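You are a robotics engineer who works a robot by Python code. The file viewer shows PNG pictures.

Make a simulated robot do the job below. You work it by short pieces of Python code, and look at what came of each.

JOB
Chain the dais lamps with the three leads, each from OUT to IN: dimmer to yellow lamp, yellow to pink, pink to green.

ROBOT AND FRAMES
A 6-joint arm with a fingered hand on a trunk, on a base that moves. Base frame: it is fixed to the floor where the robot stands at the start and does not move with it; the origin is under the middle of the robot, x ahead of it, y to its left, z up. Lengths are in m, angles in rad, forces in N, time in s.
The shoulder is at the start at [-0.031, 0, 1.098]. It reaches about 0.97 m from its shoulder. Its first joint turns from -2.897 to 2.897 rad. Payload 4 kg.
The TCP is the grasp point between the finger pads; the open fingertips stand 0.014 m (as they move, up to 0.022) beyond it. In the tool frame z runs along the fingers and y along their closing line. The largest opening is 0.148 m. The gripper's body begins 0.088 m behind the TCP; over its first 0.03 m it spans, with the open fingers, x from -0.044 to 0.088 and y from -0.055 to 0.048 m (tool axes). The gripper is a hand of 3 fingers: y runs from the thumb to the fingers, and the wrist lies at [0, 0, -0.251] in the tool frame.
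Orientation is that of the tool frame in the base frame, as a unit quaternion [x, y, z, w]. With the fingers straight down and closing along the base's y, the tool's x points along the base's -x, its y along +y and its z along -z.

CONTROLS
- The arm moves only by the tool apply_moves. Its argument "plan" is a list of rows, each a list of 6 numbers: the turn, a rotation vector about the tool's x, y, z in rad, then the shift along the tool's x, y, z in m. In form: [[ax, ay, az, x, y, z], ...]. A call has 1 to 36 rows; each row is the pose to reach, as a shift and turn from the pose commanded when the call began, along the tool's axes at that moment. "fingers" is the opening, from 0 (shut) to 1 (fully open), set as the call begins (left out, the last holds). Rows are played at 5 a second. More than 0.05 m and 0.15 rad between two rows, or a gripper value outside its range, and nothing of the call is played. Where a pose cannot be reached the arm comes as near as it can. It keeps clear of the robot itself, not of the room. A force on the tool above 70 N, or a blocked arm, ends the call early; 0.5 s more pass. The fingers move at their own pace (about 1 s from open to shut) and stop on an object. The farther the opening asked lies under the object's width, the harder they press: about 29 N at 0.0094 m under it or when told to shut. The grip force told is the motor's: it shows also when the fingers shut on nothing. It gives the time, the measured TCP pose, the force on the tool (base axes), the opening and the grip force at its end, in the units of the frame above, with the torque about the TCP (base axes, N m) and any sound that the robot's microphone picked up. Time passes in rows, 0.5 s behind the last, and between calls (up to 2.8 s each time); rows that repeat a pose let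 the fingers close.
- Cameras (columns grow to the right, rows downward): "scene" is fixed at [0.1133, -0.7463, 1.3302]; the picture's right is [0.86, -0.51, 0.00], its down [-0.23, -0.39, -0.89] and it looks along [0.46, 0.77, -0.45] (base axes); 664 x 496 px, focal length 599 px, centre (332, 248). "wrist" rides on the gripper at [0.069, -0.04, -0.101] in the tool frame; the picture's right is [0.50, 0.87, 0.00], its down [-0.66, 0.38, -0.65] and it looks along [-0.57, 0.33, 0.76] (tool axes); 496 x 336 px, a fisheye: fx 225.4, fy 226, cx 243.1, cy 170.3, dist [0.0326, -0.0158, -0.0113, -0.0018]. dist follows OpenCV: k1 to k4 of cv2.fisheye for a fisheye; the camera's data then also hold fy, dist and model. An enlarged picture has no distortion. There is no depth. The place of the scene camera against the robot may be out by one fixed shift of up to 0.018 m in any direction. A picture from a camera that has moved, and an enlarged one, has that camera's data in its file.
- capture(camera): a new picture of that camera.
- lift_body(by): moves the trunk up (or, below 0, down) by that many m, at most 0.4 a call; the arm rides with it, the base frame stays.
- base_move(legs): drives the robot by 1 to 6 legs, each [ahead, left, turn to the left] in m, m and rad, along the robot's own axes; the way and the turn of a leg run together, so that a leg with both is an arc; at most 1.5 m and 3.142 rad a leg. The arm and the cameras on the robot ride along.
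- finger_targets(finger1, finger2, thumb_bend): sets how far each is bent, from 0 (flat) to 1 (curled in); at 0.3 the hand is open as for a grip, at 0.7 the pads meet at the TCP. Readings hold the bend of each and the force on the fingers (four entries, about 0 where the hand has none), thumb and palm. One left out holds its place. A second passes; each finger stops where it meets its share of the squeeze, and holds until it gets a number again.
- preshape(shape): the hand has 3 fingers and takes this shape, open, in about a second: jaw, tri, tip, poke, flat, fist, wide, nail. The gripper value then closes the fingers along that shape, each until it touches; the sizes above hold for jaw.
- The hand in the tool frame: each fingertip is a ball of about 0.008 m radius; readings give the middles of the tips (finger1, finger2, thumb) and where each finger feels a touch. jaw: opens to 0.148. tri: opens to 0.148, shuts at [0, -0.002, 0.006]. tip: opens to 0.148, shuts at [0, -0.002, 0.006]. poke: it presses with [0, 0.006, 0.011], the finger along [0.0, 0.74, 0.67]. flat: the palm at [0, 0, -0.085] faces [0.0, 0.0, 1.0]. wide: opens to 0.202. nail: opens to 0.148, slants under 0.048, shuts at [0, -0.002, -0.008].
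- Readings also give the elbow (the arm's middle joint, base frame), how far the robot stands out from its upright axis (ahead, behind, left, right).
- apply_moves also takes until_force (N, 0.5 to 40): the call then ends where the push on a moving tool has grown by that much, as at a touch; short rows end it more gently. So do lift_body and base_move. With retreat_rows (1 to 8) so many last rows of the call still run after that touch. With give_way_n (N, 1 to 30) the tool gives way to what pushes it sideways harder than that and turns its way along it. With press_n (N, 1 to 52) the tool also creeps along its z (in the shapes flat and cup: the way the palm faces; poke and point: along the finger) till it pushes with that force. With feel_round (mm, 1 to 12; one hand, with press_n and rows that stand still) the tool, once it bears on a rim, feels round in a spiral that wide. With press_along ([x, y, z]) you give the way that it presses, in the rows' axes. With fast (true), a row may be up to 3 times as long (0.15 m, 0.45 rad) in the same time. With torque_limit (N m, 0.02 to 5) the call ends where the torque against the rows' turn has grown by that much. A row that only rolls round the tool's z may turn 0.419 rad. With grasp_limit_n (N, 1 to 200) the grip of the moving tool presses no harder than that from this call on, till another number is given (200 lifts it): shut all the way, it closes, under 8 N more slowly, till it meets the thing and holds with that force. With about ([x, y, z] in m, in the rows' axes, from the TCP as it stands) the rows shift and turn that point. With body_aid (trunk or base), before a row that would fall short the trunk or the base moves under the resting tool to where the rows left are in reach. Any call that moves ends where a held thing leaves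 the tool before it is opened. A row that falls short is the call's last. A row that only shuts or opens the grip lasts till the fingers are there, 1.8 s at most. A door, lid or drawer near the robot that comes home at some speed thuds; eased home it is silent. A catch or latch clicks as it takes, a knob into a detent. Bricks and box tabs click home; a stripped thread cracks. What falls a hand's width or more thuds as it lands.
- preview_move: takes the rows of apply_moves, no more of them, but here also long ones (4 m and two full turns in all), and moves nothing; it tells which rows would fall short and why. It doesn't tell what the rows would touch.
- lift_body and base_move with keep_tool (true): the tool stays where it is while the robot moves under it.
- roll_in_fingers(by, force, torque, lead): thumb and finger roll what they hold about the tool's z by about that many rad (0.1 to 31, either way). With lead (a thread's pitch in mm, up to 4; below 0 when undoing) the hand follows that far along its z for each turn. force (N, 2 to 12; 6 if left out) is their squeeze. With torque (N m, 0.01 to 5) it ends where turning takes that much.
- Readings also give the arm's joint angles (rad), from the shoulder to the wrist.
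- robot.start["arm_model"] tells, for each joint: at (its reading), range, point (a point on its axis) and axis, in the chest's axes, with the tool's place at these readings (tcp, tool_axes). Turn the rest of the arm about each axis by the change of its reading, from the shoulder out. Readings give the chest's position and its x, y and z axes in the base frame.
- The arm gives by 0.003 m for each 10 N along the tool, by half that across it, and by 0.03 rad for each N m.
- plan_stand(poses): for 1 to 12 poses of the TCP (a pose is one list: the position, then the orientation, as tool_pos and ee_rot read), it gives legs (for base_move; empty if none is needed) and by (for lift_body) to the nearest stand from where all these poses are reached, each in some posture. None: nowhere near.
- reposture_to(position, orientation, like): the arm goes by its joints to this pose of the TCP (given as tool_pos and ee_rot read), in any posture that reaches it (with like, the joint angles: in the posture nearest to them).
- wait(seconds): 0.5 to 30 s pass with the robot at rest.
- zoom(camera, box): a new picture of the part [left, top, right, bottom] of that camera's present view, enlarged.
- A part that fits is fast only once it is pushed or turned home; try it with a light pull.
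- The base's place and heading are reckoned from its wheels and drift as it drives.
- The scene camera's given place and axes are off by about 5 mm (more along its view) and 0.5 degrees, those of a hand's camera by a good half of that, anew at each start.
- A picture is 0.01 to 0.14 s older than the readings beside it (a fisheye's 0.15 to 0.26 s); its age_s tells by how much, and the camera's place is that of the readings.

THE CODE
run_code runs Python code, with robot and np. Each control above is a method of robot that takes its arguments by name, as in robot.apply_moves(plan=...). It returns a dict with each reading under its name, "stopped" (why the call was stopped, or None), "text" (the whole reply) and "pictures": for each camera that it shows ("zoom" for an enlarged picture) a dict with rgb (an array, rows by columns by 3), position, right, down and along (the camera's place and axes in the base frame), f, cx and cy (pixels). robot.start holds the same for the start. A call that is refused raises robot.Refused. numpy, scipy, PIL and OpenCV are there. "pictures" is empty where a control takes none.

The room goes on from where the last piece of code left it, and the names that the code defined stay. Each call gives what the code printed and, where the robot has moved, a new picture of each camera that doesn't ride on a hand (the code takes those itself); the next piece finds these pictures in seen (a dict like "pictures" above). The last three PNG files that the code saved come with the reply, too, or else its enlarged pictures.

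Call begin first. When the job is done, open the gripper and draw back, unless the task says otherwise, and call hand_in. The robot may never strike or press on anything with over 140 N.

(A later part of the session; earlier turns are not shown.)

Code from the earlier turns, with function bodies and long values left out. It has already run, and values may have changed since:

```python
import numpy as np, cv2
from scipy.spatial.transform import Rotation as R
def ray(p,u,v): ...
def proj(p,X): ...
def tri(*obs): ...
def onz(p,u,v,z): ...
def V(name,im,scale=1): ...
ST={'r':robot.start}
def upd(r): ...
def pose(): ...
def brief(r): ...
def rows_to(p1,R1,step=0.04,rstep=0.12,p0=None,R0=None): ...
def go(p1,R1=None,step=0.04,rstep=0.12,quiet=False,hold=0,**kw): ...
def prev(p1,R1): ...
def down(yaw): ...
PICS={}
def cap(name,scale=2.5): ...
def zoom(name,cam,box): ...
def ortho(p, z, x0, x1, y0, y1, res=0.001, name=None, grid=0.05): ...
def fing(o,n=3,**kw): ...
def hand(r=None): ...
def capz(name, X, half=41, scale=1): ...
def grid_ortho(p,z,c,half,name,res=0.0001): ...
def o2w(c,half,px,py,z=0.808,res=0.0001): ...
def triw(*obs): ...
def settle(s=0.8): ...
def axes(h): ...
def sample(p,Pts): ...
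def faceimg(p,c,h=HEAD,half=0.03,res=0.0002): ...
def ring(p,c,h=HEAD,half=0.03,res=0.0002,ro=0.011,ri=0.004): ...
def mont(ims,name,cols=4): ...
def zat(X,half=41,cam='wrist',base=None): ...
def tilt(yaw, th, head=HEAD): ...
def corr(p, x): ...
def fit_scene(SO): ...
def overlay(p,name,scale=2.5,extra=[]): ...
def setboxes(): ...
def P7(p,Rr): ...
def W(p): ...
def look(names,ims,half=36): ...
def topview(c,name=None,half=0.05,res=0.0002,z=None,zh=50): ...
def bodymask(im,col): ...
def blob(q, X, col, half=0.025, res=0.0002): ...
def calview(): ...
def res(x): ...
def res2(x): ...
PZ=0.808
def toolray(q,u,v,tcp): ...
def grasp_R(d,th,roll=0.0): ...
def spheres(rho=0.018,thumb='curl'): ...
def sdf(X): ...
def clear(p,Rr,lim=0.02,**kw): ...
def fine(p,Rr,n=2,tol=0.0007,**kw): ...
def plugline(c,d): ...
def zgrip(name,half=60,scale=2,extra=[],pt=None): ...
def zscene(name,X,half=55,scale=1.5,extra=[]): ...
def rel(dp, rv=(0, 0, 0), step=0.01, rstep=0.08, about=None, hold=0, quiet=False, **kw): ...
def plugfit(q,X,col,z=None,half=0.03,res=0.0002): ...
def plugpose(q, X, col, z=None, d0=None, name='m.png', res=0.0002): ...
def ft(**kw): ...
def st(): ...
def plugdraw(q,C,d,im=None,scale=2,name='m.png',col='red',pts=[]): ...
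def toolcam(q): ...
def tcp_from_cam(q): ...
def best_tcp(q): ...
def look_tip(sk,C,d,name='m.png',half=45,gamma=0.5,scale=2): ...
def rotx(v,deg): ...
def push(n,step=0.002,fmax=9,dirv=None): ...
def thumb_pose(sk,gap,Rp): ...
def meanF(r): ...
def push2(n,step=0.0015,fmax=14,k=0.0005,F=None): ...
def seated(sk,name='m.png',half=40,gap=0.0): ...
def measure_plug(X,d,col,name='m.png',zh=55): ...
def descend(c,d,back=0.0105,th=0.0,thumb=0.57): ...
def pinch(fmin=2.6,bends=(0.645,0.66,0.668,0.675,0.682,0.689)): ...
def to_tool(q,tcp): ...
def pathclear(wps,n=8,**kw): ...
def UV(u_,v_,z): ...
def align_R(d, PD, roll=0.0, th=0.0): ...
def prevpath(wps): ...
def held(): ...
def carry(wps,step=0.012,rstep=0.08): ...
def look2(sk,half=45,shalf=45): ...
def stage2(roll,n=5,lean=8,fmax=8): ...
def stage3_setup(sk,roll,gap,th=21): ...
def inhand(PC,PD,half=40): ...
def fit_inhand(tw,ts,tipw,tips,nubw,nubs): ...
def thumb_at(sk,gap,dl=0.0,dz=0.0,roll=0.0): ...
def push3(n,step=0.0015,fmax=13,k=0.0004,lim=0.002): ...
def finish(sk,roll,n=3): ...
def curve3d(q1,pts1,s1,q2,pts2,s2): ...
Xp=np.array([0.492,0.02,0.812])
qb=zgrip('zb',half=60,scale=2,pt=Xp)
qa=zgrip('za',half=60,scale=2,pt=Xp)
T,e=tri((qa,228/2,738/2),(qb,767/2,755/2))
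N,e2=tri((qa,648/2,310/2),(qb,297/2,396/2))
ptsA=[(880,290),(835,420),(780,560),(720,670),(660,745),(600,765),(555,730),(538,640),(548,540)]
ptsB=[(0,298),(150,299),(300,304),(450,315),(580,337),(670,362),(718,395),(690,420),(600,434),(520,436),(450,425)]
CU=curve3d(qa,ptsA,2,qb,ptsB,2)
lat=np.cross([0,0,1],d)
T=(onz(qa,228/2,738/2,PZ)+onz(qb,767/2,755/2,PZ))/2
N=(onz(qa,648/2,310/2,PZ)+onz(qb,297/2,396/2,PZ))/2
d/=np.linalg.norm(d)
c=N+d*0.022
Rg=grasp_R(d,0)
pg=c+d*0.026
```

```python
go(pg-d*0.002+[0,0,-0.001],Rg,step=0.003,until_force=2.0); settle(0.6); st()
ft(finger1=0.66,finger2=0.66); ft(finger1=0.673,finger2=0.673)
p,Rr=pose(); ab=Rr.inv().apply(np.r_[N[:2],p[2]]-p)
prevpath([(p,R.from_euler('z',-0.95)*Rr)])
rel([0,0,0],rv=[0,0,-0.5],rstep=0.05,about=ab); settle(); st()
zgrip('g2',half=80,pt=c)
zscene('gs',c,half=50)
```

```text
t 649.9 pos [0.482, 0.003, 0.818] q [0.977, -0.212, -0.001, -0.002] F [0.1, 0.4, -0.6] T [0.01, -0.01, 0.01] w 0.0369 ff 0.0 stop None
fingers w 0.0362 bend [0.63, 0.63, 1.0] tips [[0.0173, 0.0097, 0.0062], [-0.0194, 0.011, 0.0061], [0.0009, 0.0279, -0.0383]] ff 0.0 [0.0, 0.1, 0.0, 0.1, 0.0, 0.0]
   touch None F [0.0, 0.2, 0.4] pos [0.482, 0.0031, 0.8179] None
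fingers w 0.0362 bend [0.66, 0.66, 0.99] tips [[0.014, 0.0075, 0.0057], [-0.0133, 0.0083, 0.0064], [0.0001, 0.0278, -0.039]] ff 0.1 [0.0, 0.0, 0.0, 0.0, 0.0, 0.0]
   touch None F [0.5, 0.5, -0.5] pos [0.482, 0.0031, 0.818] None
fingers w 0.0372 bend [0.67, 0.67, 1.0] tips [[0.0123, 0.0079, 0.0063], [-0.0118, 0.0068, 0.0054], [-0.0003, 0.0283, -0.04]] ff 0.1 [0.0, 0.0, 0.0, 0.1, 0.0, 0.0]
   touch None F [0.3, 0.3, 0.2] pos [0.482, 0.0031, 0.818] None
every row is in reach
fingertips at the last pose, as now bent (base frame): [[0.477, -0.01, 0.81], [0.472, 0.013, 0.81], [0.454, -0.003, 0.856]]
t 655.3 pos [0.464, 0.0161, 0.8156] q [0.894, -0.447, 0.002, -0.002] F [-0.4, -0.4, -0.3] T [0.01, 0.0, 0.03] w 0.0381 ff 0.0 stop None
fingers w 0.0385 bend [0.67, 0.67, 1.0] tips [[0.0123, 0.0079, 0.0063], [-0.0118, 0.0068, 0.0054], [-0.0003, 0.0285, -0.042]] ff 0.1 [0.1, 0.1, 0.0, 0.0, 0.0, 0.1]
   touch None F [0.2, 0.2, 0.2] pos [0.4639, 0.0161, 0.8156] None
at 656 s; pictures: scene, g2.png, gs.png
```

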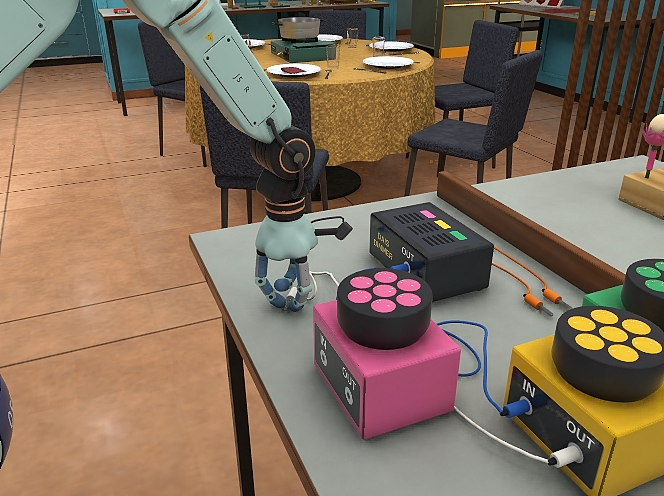

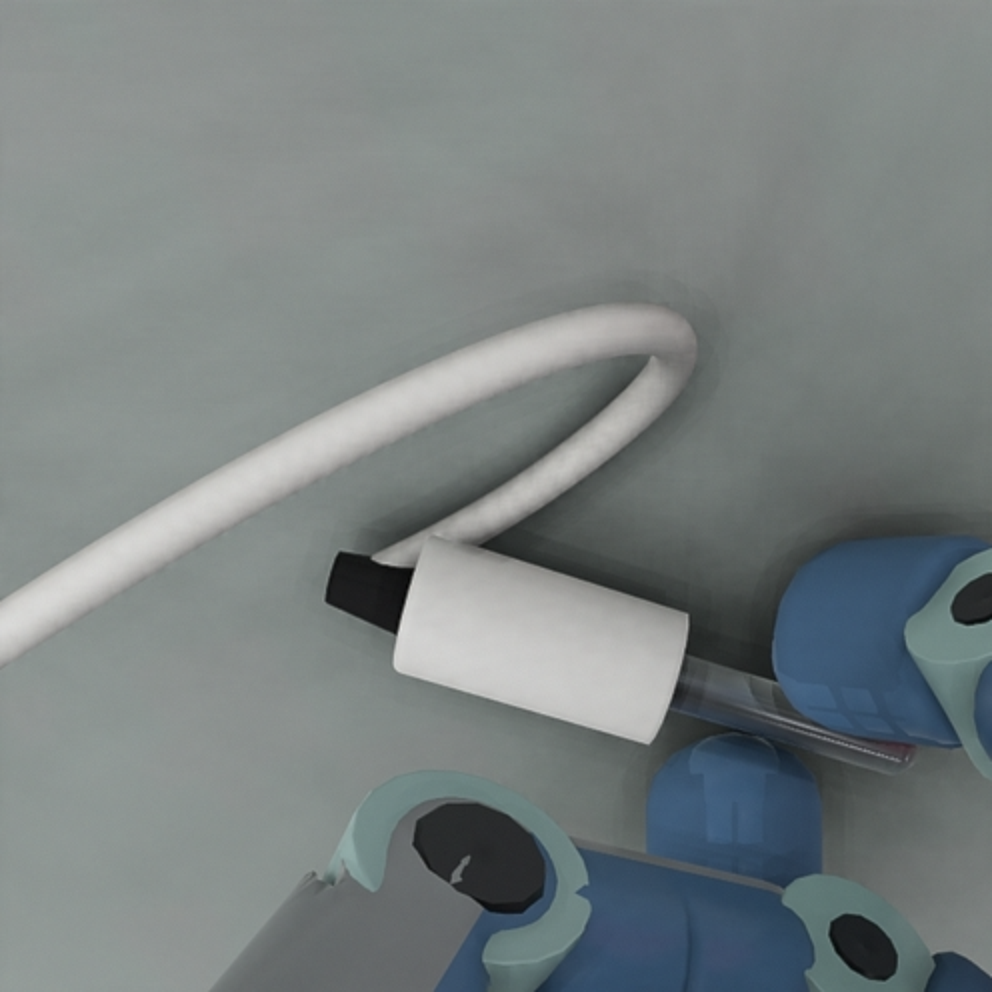

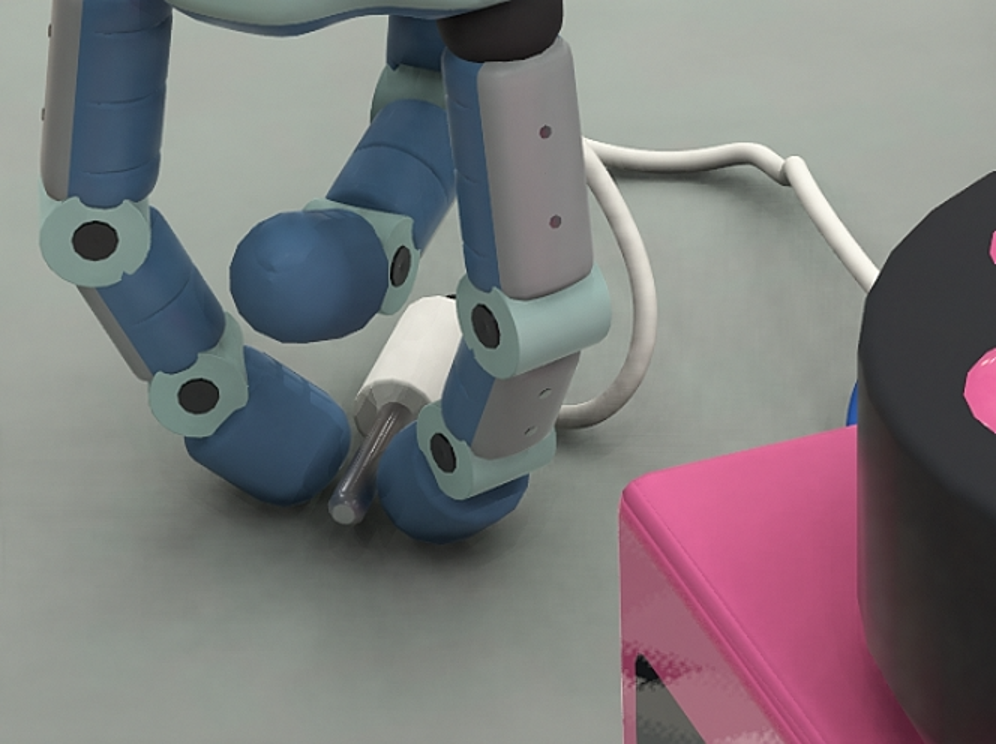

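```python
p,Rr=pose(); ab=Rr.inv().apply(np.r_[N[:2],p[2]]-p)
prevpath([(p,R.from_euler('z',-0.6)*Rr)])
rel([-0.002,0.006,0.001],rv=[0,0,-0.6],rstep=0.05,about=ab); settle(); st()
zgrip('g1',half=80,pt=c+[-0.01,0.015,0])
ft(finger1=0.62,finger2=0.62); ft(finger1=0.6,finger2=0.6)
rel([0,0,0.06],step=0.006); settle()
zgrip('g2',half=70,pt=c+[-0.01,0.015,0])
zscene('gs',c,half=50)
```

```text
would fall short: row 1 (row 1: joint 6 at its end (1 is at the shoulder); short by 0.002 m and 0.07 rad; no clear posture reaches the last pose from here; it does with the base 0.071 m ahead and 0.071 to the left; it does with the tool turned by [-0.175, -0.192, 0.0] rad about the base axes; with body_aid the robot looks for a place from which the rows are in reach)
fingertips at the last pose, as now bent (base frame): [[0.457, 0.004, 0.81], [0.456, 0.028, 0.81], [0.435, 0.015, 0.858]]
t 658.4 pos [0.4537, 0.0378, 0.8179] q [0.775, -0.632, 0.0, -0.006] F [0.0, 0.1, 0.3] T [0.0, -0.04, -0.01] w 0.0388 ff 0.0 stop None
fingers w 0.0383 bend [0.67, 0.67, 1.0] tips [[0.0123, 0.0079, 0.0063], [-0.0118, 0.0068, 0.0054], [0.0001, 0.0271, -0.0422]] ff 0.2 [0.0, 0.1, 0.1, 0.0, 0.0, 0.1]
   touch None F [1.1, -0.4, 0.4] pos [0.4537, 0.0378, 0.8179] None
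fingers w 0.0363 bend [0.62, 0.62, 1.0] tips [[0.0183, 0.0107, 0.0059], [-0.0185, 0.0124, 0.0061], [0.0003, 0.0289, -0.0381]] ff 0.1 [0.0, 0.1, 0.0, 0.0, 0.0, 0.0]
   touch None F [0.0, -0.3, 0.5] pos [0.4537, 0.0378, 0.8179] None
fingers w 0.0379 bend [0.6, 0.6, 1.0] tips [[0.0224, 0.0127, 0.0062], [-0.0223, 0.0133, 0.0057], [-0.0003, 0.0283, -0.0389]] ff 0.1 [0.1, 0.1, 0.0, 0.0, 0.0, 0.0]
   touch None F [0.8, -0.5, -0.1] pos [0.4537, 0.0378, 0.8179] None
t 664.0 pos [0.4529, 0.0376, 0.8771] q [0.775, -0.632, 0.0, -0.006] F [0.4, -1.2, -0.3] T [-0.01, 0.02, 0.01] w 0.0379 ff 0.1 stop None
at 665 s; pictures: scene, g1.png, g2.png, gs.png
```

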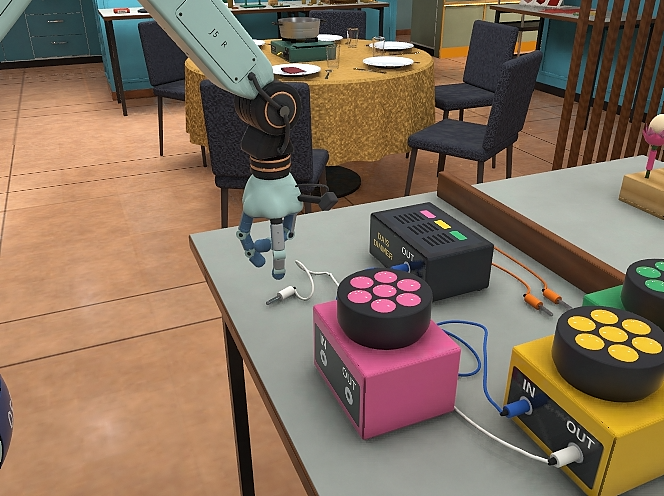

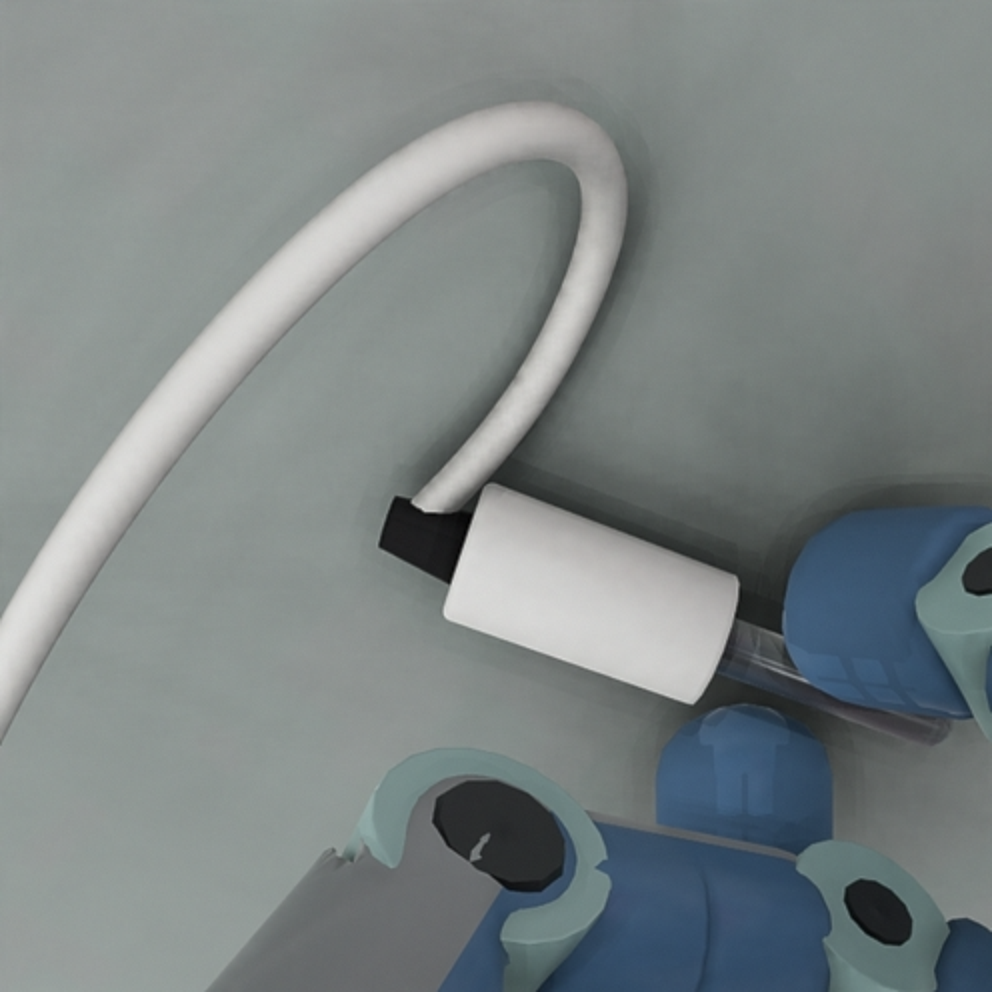

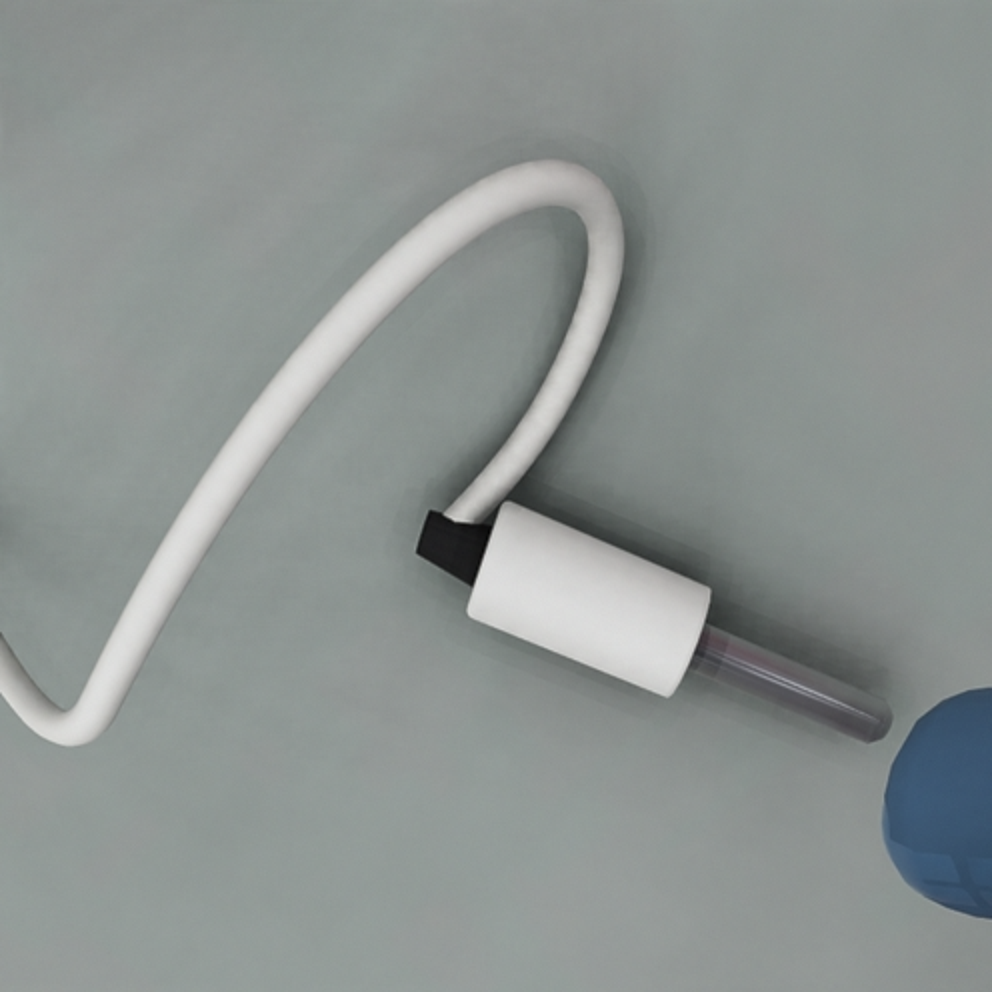

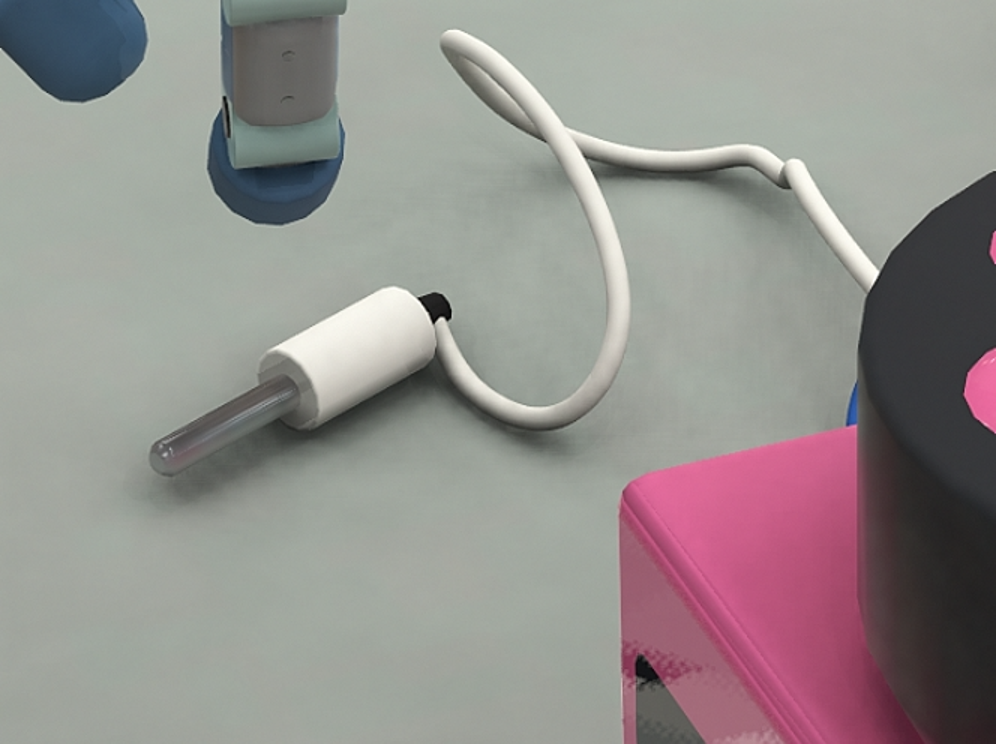

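```python
q=PICS['g2']
T=onz(q,886/2,724/2,PZ); N=onz(q,423/2,532/2,PZ); d=T-N; print(T,N,np.linalg.norm(d)); d/=np.linalg.norm(d); c=N+d*0.022
print(c,d,np.degrees(np.arctan2(d[1],d[0])), ST['r']['joint angles'])
ft(thumb_bend=0.5);ft(thumb_bend=0.1);ft(thumb_bend=0.1,finger1=0.58,finger2=0.58);ft(thumb_bend=0.1)
Rg=grasp_R(d,0); pg=c-d*0.0105; pg[2]=0.8155
prevpath([(pg+[0,0,0.04],Rg),(pg,Rg)])
go(pg+[0,0,0.04],Rg,step=0.01,hold=1); settle()
c,d=measure_plug(c,d,'white')
```

```text
[0.4297 0.0268 0.808 ] [0.4919 0.0471 0.808 ] 0.06544183871144496
[0.471  0.0403 0.808 ] [-0.9505 -0.3106  0.    ] -161.90288163920886 [-0.07, 0.49, 0.0, 1.824, 0.0, 0.667, 3.011]
fingers w 0.0144 bend [0.6, 0.6, 0.83] tips [[0.0224, 0.0127, 0.0062], [-0.0223, 0.0133, 0.0057], [0.0002, 0.0119, -0.0122]] ff 0.1 [0.1, 0.1, 0.0, 0.0, 0.1, 0.0]
   touch None F [0.0, -0.1, -0.9] pos [0.453, 0.0376, 0.8768] None
fingers w 0.0219 bend [0.6, 0.6, 0.67] tips [[0.0224, 0.0127, 0.0062], [-0.0223, 0.0133, 0.0057], [0.0003, -0.0154, 0.0069]] ff 0.0 [0.1, 0.1, 0.0, 0.1, 0.1, 0.1]
   touch None F [0.5, 0.0, -0.7] pos [0.453, 0.0376, 0.8768] None
fingers w 0.0538 bend [0.57, 0.57, 0.58] tips [[0.028, 0.0158, 0.0056], [-0.0282, 0.0173, 0.0064], [-0.0003, -0.0464, 0.0119]] ff 0.1 [0.1, 0.0, 0.0, 0.1, 0.0, 0.0]
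   touch None F [-0.2, 0.7, -0.3] pos [0.453, 0.0376, 0.8768] None
fingers w 0.0846 bend [0.57, 0.57, 0.34] tips [[0.028, 0.0158, 0.0056], [-0.0282, 0.0173, 0.0064], [-0.0006, -0.0803, 0.0057]] ff 0.0 [0.0, 0.0, 0.0, 0.0, 0.1, 0.0]
   touch None F [-0.4, -0.6, 0.5] pos [0.453, 0.0376, 0.8768] None
every row is in reach
fingertips at the last pose, as now bent (base frame): [[0.474, 0.012, 0.81], [0.457, 0.065, 0.81], [0.557, 0.069, 0.809]]
t 671.5 pos [0.4813, 0.0434, 0.8553] q [0.808, -0.59, -0.003, 0.0] F [-0.2, -0.5, -0.3] T [-0.01, 0.01, 0.01] w 0.1145 ff 0.0 stop None
plug [0.4671 0.0423 0.808 ] [-0.9542 -0.2992  0.    ] width 0.015 tcp-cam [ 2.6  1.3 -0.8]
at 672 s; pictures: scene, m.png
```

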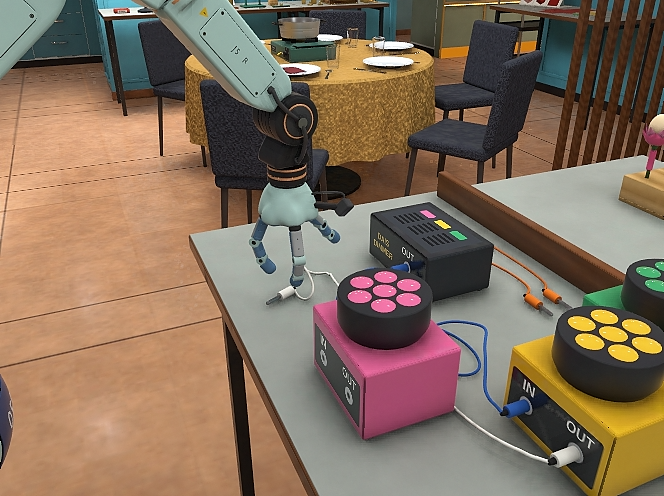

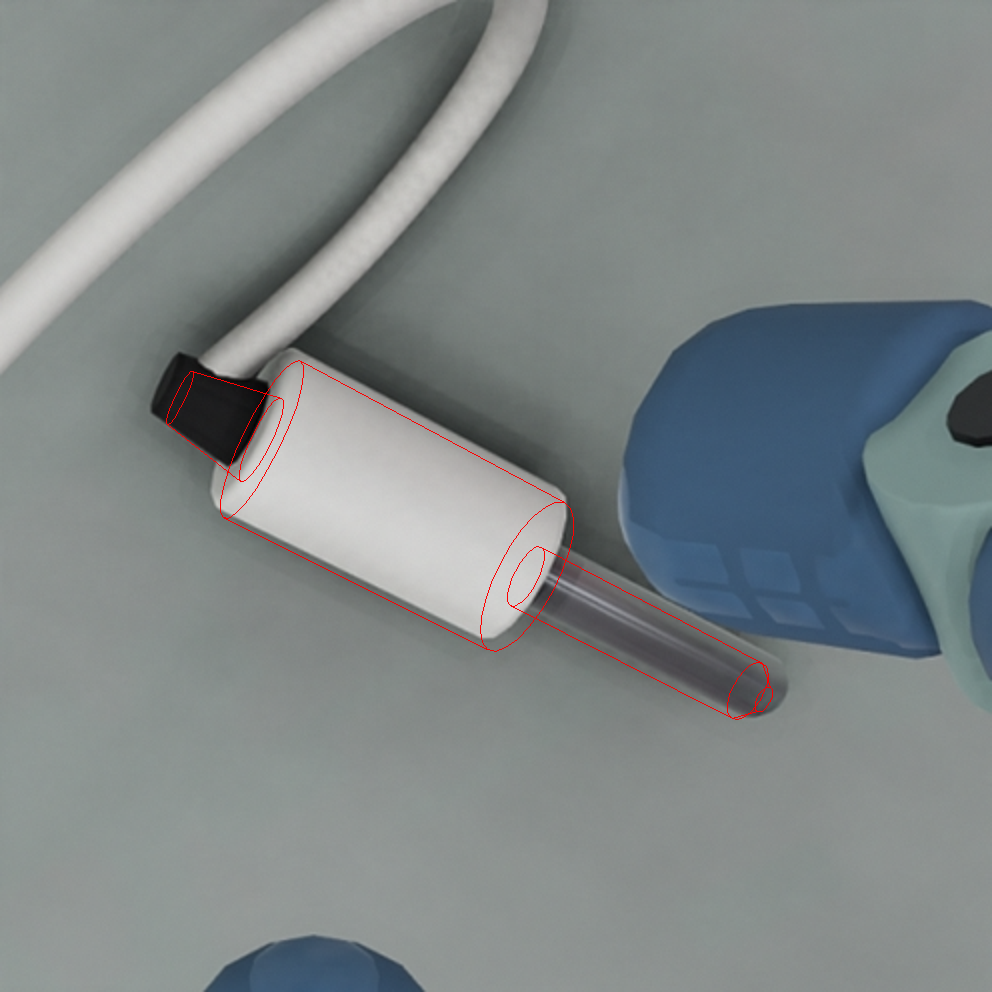

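```python
c=np.array([0.470,0.042,PZ]); d=np.array([-0.9525,-0.305,0]); d/=np.linalg.norm(d)
Rg=grasp_R(d,0); pg=c-d*0.0105; pg[2]=0.8155
ft(finger1=0.615,finger2=0.615)
go(pg+[0,0,0.016],Rg,step=0.02,hold=1,quiet=True); settle(0.6)
q=W(robot.capture(camera='wrist')['pictures']['wrist']); q['tcp']=pose(); p,_=best_tcp(q)
print('hover err',((p-pg)*1000).round(1))
rel(np.r_[(pg-p)[:2],0.008-(p-pg)[2]],hold=1,quiet=True)
r=rel([0,0,-0.013],step=0.001,until_force=2.0,quiet=True); settle(0.6); st()
qw=zgrip('g2'); tw=toolcam(qw); plugdraw(tw,np.array([0,0.0105,0.0075]),np.array([0,1.,0]),name='g2.png')
zscene('gs',c,half=50)
```

```text
fingers w 0.1117 bend [0.61, 0.61, 0.16] tips [[0.0222, 0.0114, 0.0054], [-0.021, 0.012, 0.0058], [-0.0003, -0.11, -0.0116]] ff 0.1 [0.0, 0.0, 0.1, 0.0, 0.0, 0.0]
   touch None F [-0.6, 0.5, 0.6] pos [0.4812, 0.0433, 0.8554] None
hover err [-0.9 -0.7 16.3]
t 678.0 pos [0.4796, 0.0466, 0.8158] q [0.81, -0.587, 0.001, 0.0] F [-0.1, 0.5, 0.8] T [-0.01, 0.01, -0.04] w 0.1121 ff 0.5 stop stopped in row 11: the force on the tool changed by as much as was asked; the commanded pose now lies on the row's line, as far along as the tool got
fingers w 0.1121 bend [0.61, 0.61, 0.17] tips [[0.0202, 0.012, 0.0064], [-0.021, 0.012, 0.0058], [-0.0003, -0.11, -0.0116]] ff 0.5 [0.4, 0.0, 0.0, 0.0, 0.0, 0.1]
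   touch [[0.0197, 0.0126, 0.0153], None, None] F [-0.2, -0.2, 1.2] pos [0.4795, 0.0465, 0.8159] None
at 679 s; pictures: scene, g2.png, gs.png
```

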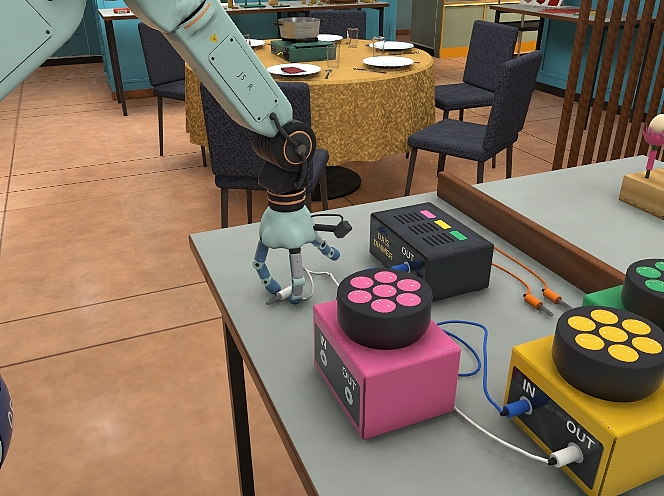

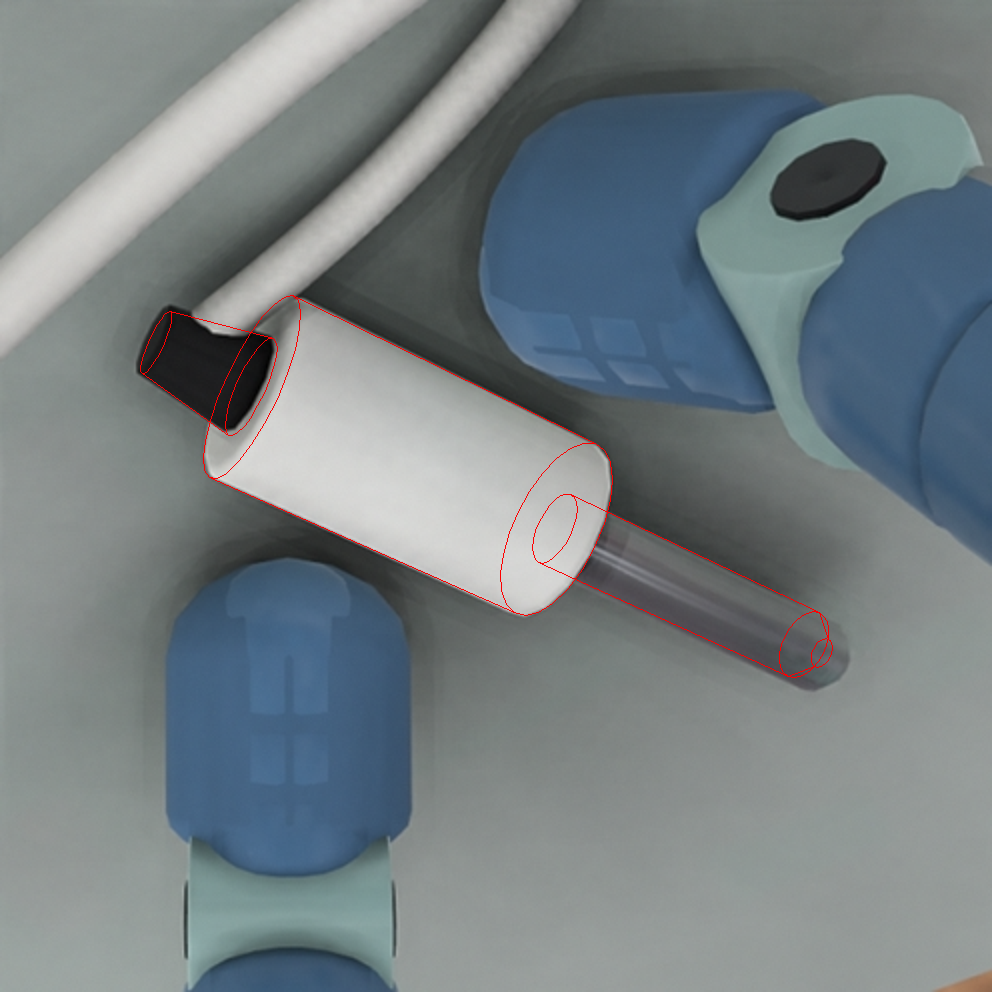

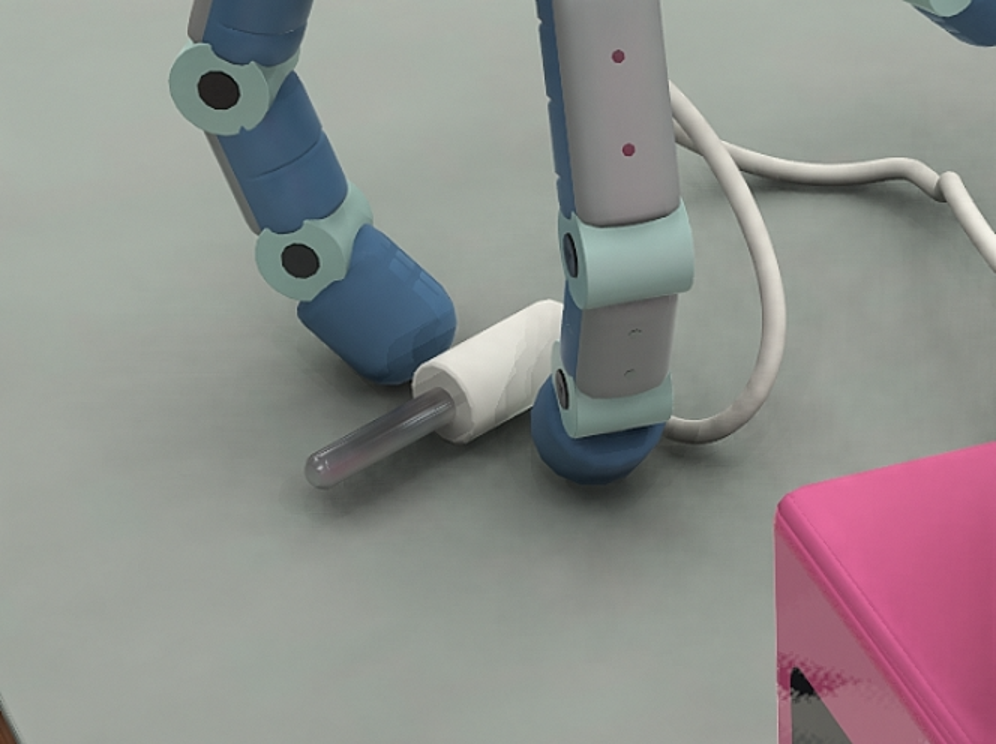

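```python
rel([0,0,0.0004],quiet=True,grasp_limit_n=8)
ft(finger1=.645,finger2=.645); ft(finger1=.66,finger2=.66); ft(finger1=.673,finger2=.673)
rel([0,0,.004],step=.001); st()
if held():
    rel([0,0,.014],step=.002); settle(); st()
PC=np.array([0,0.0105,0.008]); PD=np.array([0,1.,0])
tw,ts=inhand(PC,PD)
```

```text
fingers w 0.1085 bend [0.64, 0.64, 0.17] tips [[0.0173, 0.0093, 0.006], [-0.0164, 0.0085, 0.0059], [-0.0003, -0.11, -0.0116]] ff 0.0 [0.0, 0.3, 0.0, 0.0, 0.1, 0.0]
   touch None F [0.4, 0.0, 0.8] pos [0.4796, 0.0466, 0.8158] None
fingers w 0.1059 bend [0.67, 0.66, 0.17] tips [[0.0125, 0.0062, 0.0049], [-0.0137, 0.0077, 0.0067], [-0.0003, -0.11, -0.0116]] ff 3.0 [2.5, 2.6, 0.0, 0.0, 0.0, 0.0]
   touch [[0.0071, 0.0081, 0.0071], [-0.0077, 0.0091, 0.0061], None] F [-0.6, -0.6, -0.8] pos [0.4796, 0.0466, 0.8157] None
fingers w 0.1063 bend [0.66, 0.65, 0.17] tips [[0.0137, 0.0073, 0.007], [-0.0137, 0.0073, 0.0076], [-0.0003, -0.11, -0.0116]] ff 3.1 [2.5, 4.3, 0.0, 0.0, 0.0, 0.0]
   touch [[0.0068, 0.008, 0.0078], [-0.01, 0.0083, 0.0109], None] F [-0.1, -0.5, 1.9] pos [0.4804, 0.0469, 0.8165] None
t 683.2 pos [0.4812, 0.0458, 0.8187] q [0.81, -0.587, 0.001, 0.0] F [-0.3, -0.1, -0.4] T [0.01, 0.02, 0.02] w 0.1058 ff 2.4 stop None
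fingers w 0.1058 bend [0.66, 0.65, 0.17] tips [[0.0137, 0.0073, 0.007], [-0.0153, 0.0081, 0.0068], [-0.0003, -0.11, -0.0116]] ff 2.4 [2.3, 2.3, 0.0, 0.0, 0.1, 0.0]
   touch [[0.0061, 0.0073, 0.0083], [-0.0082, 0.0065, 0.008], None] F [-0.3, -0.1, -0.4] pos [0.4812, 0.0458, 0.8187] None
t 685.1 pos [0.4813, 0.0455, 0.8344] q [0.81, -0.587, 0.001, 0.0] F [-0.6, -0.2, -0.2] T [0.01, 0.01, 0.02] w 0.1048 ff 2.4 stop None
fingers w 0.1048 bend [0.67, 0.65, 0.17] tips [[0.0122, 0.0061, 0.0067], [-0.0153, 0.0074, 0.0056], [-0.0003, -0.11, -0.0116]] ff 2.8 [2.3, 2.3, 0.0, 0.0, 0.0, 0.0]
   touch [[0.0067, 0.0071, 0.0081], [-0.0086, 0.0059, 0.0085], None] F [-0.1, -0.3, -0.3] pos [0.4812, 0.0454, 0.8344] None
at 686 s; pictures: scene, g2.png, gs.png
```

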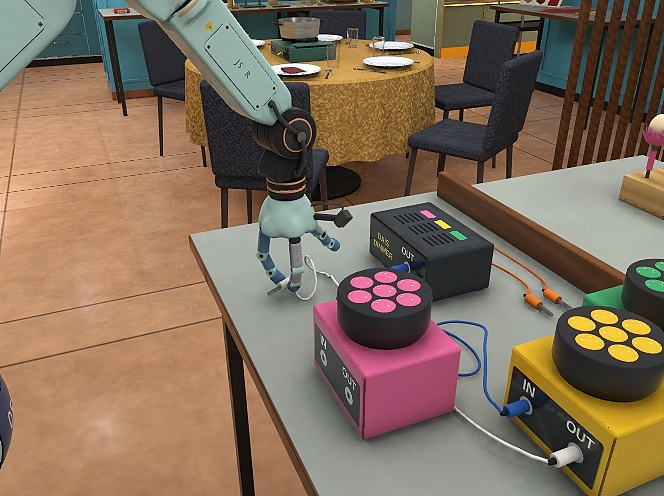

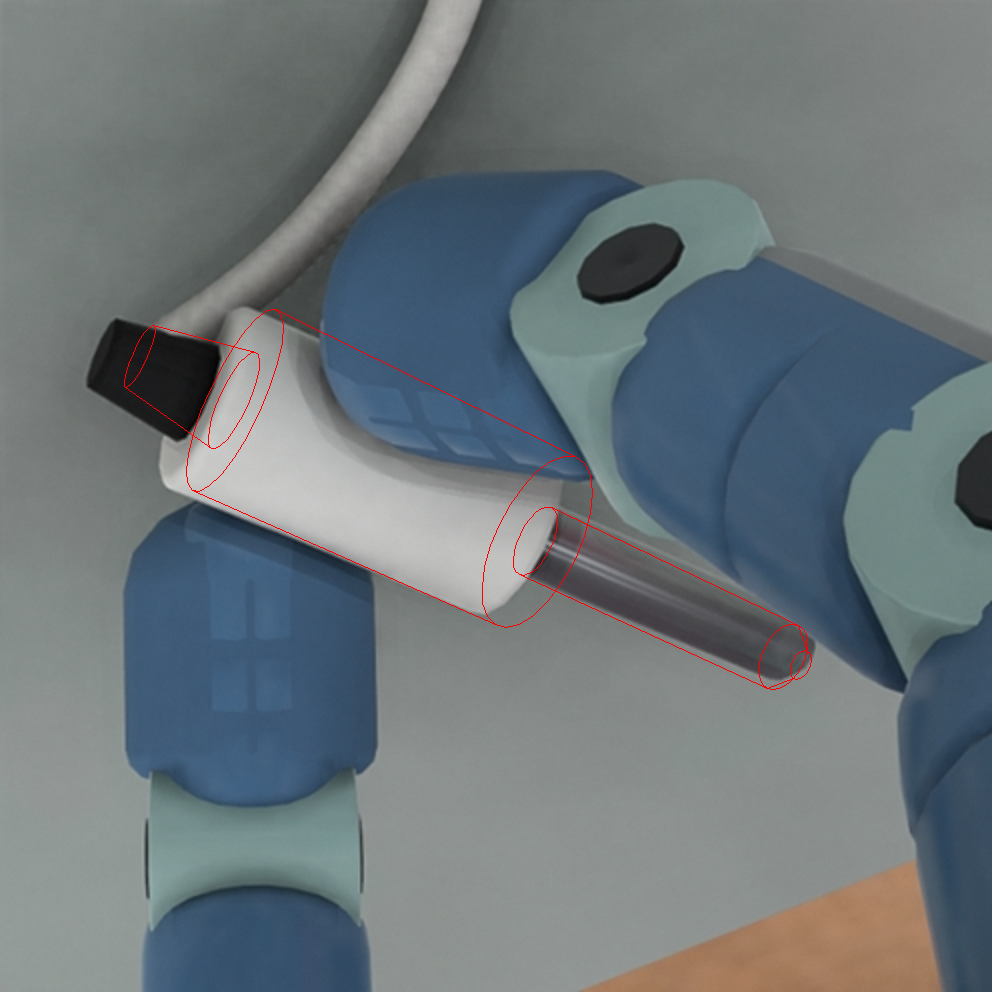

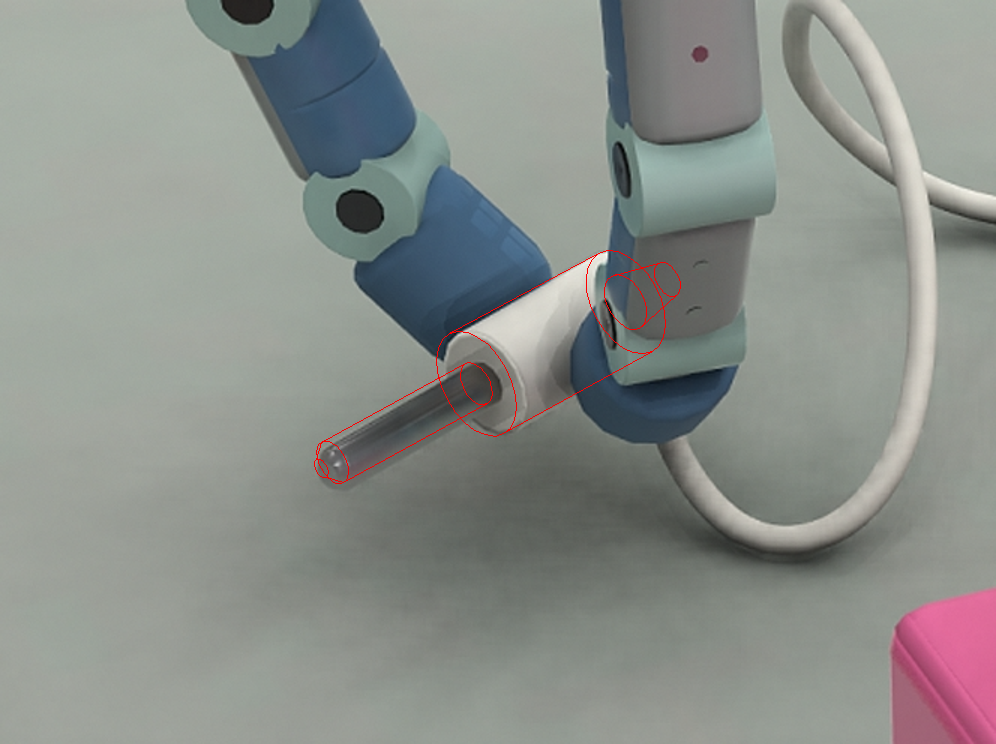

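```python
p,Rr=pose()
WP=[(p,Rr),(np.array([0.455,0.04,0.87]),Rr),(np.array([0.39,0.02,0.885]),down(-4.1))]
print(pathclear(WP,thumb=0.11)); prevpath(WP[1:])
carry(WP[1:],step=0.008,rstep=0.06); settle(); st()
zscene('gs',np.array([0.44,0.03,0.85]),half=75)
cap('w0',2)
```

```text
{'f2-table': 0.0189, 'f1-table': 0.0189, 'th-table': 0.019}
every row is in reach
fingertips at the last pose, as now bent (base frame): [[0.391, 0.008, 0.878], [0.375, 0.029, 0.878], [0.48, 0.085, 0.896]]
[0.4552, 0.0416, 0.8678] [2.4, 2.4] [[0.0058, 0.007, 0.0082], [-0.0095, 0.0061, 0.0079], None] [-0.1, 0.0, -0.9] [-0.08, 0.511, 0.0, 1.817, -0.021, 0.656, 2.923]
[0.3899, 0.0198, 0.8871] [2.2, 2.4] [[0.0059, 0.0066, 0.0075], [-0.0088, 0.0065, 0.0081], None] [-0.3, -0.4, 0.8] [-0.04, 0.36, 0.0, 2.046, -0.005, 0.585, 2.58]
fingers w 0.1051 bend [0.67, 0.65, 0.17] tips [[0.0122, 0.0061, 0.0067], [-0.0153, 0.0074, 0.0056], [-0.0003, -0.11, -0.0116]] ff 2.1 [2.2, 2.4, 0.0, 0.0, 0.0, 0.0]
   touch [[0.0056, 0.0074, 0.0079], [-0.0082, 0.0055, 0.0071], None] F [-0.1, -0.3, -1.2] pos [0.3898, 0.0199, 0.8869] None
at 690 s; pictures: scene, gs.png, w0.png
```

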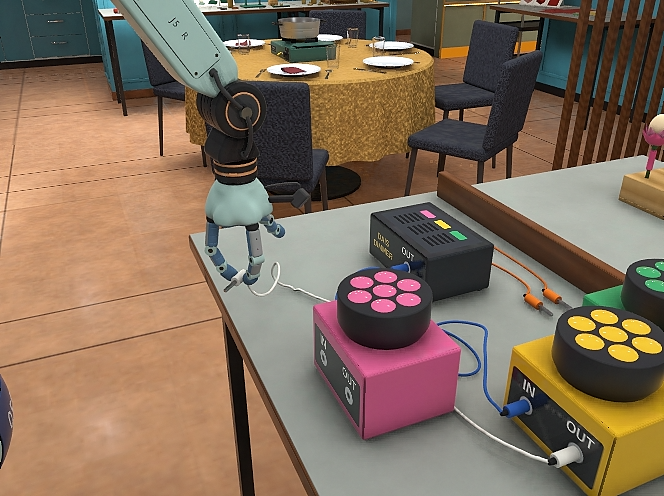

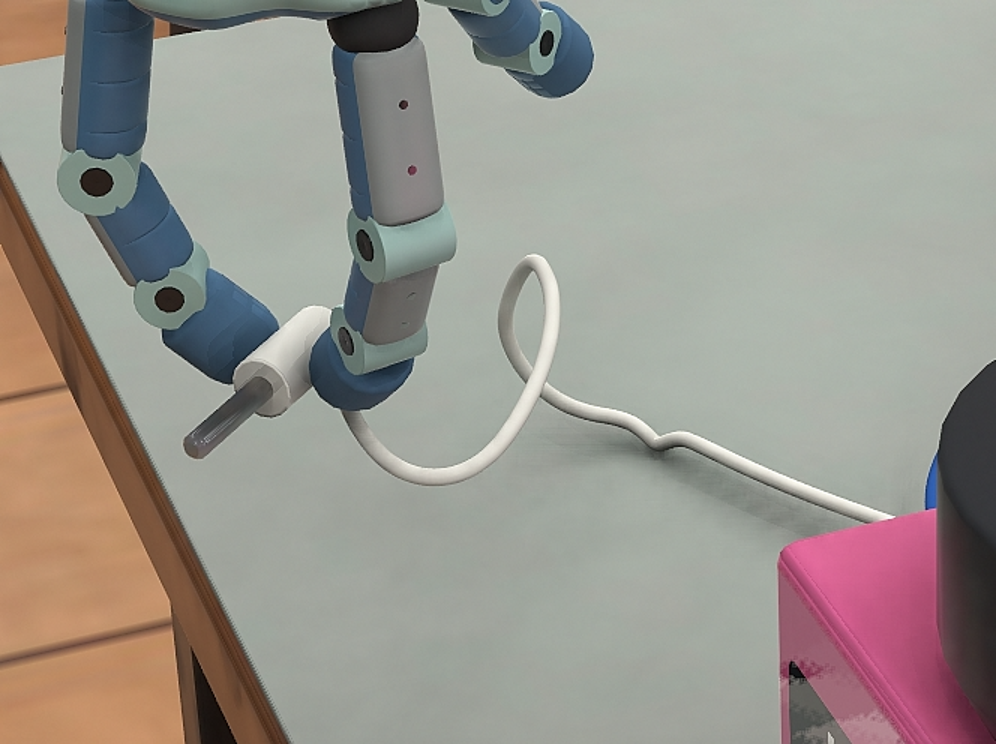

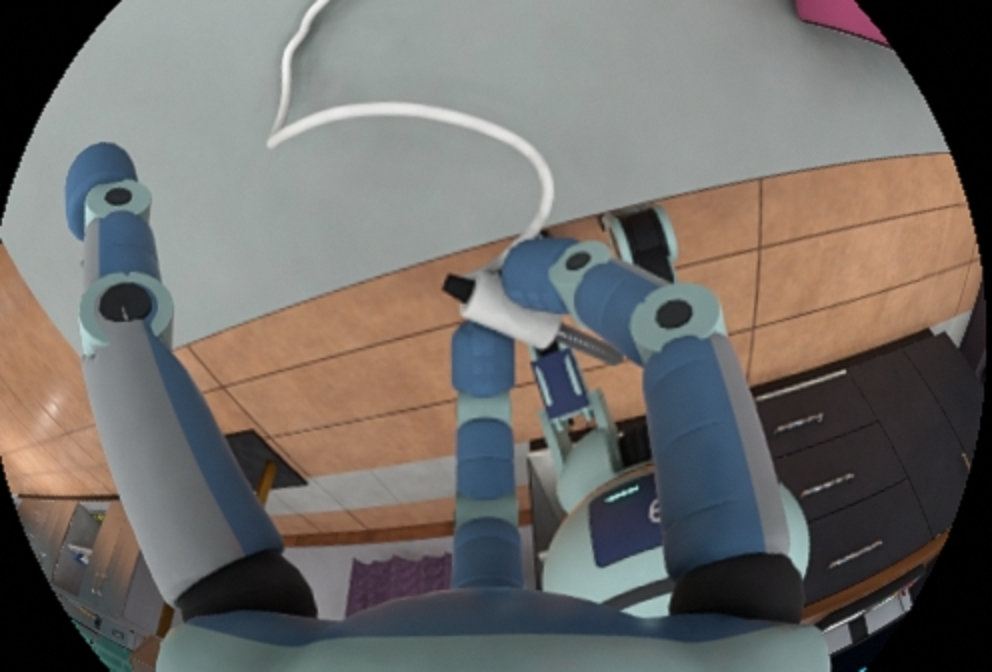

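```python
r=upd(robot.base_move(legs=[[-0.14,0,0]],keep_tool=True)); brief(r); st(); print(r['robot x, y, heading'])
p,Rr=pose()
WP=[(p,Rr),(np.array([0.30,0.03,0.865]),down(-4.35))]
prevpath(WP[1:])
carry(WP[1:],step=0.008,rstep=0.05); r=settle(); st(); print(r['mean force'])
zscene('gs',np.array([0.38,0.0,0.84]),half=110)
cap('w0',2)
```

```text
t 693.8 pos [0.391, 0.0213, 0.8863] q [0.887, -0.462, 0.0, 0.001] F [0.0, 0.8, 0.3] T [-0.01, -0.01, 0.0] w 0.1051 ff 1.7 stop None
fingers w 0.1051 bend [0.67, 0.65, 0.17] tips [[0.0122, 0.0061, 0.0067], [-0.0153, 0.0074, 0.0056], [-0.0003, -0.11, -0.0116]] ff 1.7 [2.3, 2.4, 0.0, 0.0, 0.0, 0.1]
   touch [[0.0061, 0.0071, 0.0076], [-0.0089, 0.0058, 0.0083], None] F [0.0, 0.8, 0.3] pos [0.391, 0.0213, 0.8863] None
[-0.1571, -0.0001, 0.002]
every row is in reach
fingertips at the last pose, as now bent (base frame): [[0.299, 0.017, 0.858], [0.288, 0.042, 0.858], [0.404, 0.07, 0.877]]
[0.3004, 0.0311, 0.8655] [2.3, 2.4] [[0.0066, 0.0063, 0.0082], [-0.0085, 0.0068, 0.0082], None] [0.1, -0.8, -0.6] [-0.056, 0.489, 0.0, 1.876, -0.012, 0.616, 2.847]
fingers w 0.1051 bend [0.67, 0.65, 0.17] tips [[0.0122, 0.0061, 0.0067], [-0.0153, 0.0074, 0.0056], [-0.0003, -0.11, -0.0116]] ff 2.4 [2.2, 2.4, 0.0, 0.1, 0.0, 0.0]
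   touch [[0.0063, 0.0061, 0.0079], [-0.0092, 0.0062, 0.0079], None] F [0.3, -0.7, -0.9] pos [0.3004, 0.0299, 0.8646] None
[0.03, -0.06, -0.51]
at 697 s; pictures: scene, gs.png, w0.png
```

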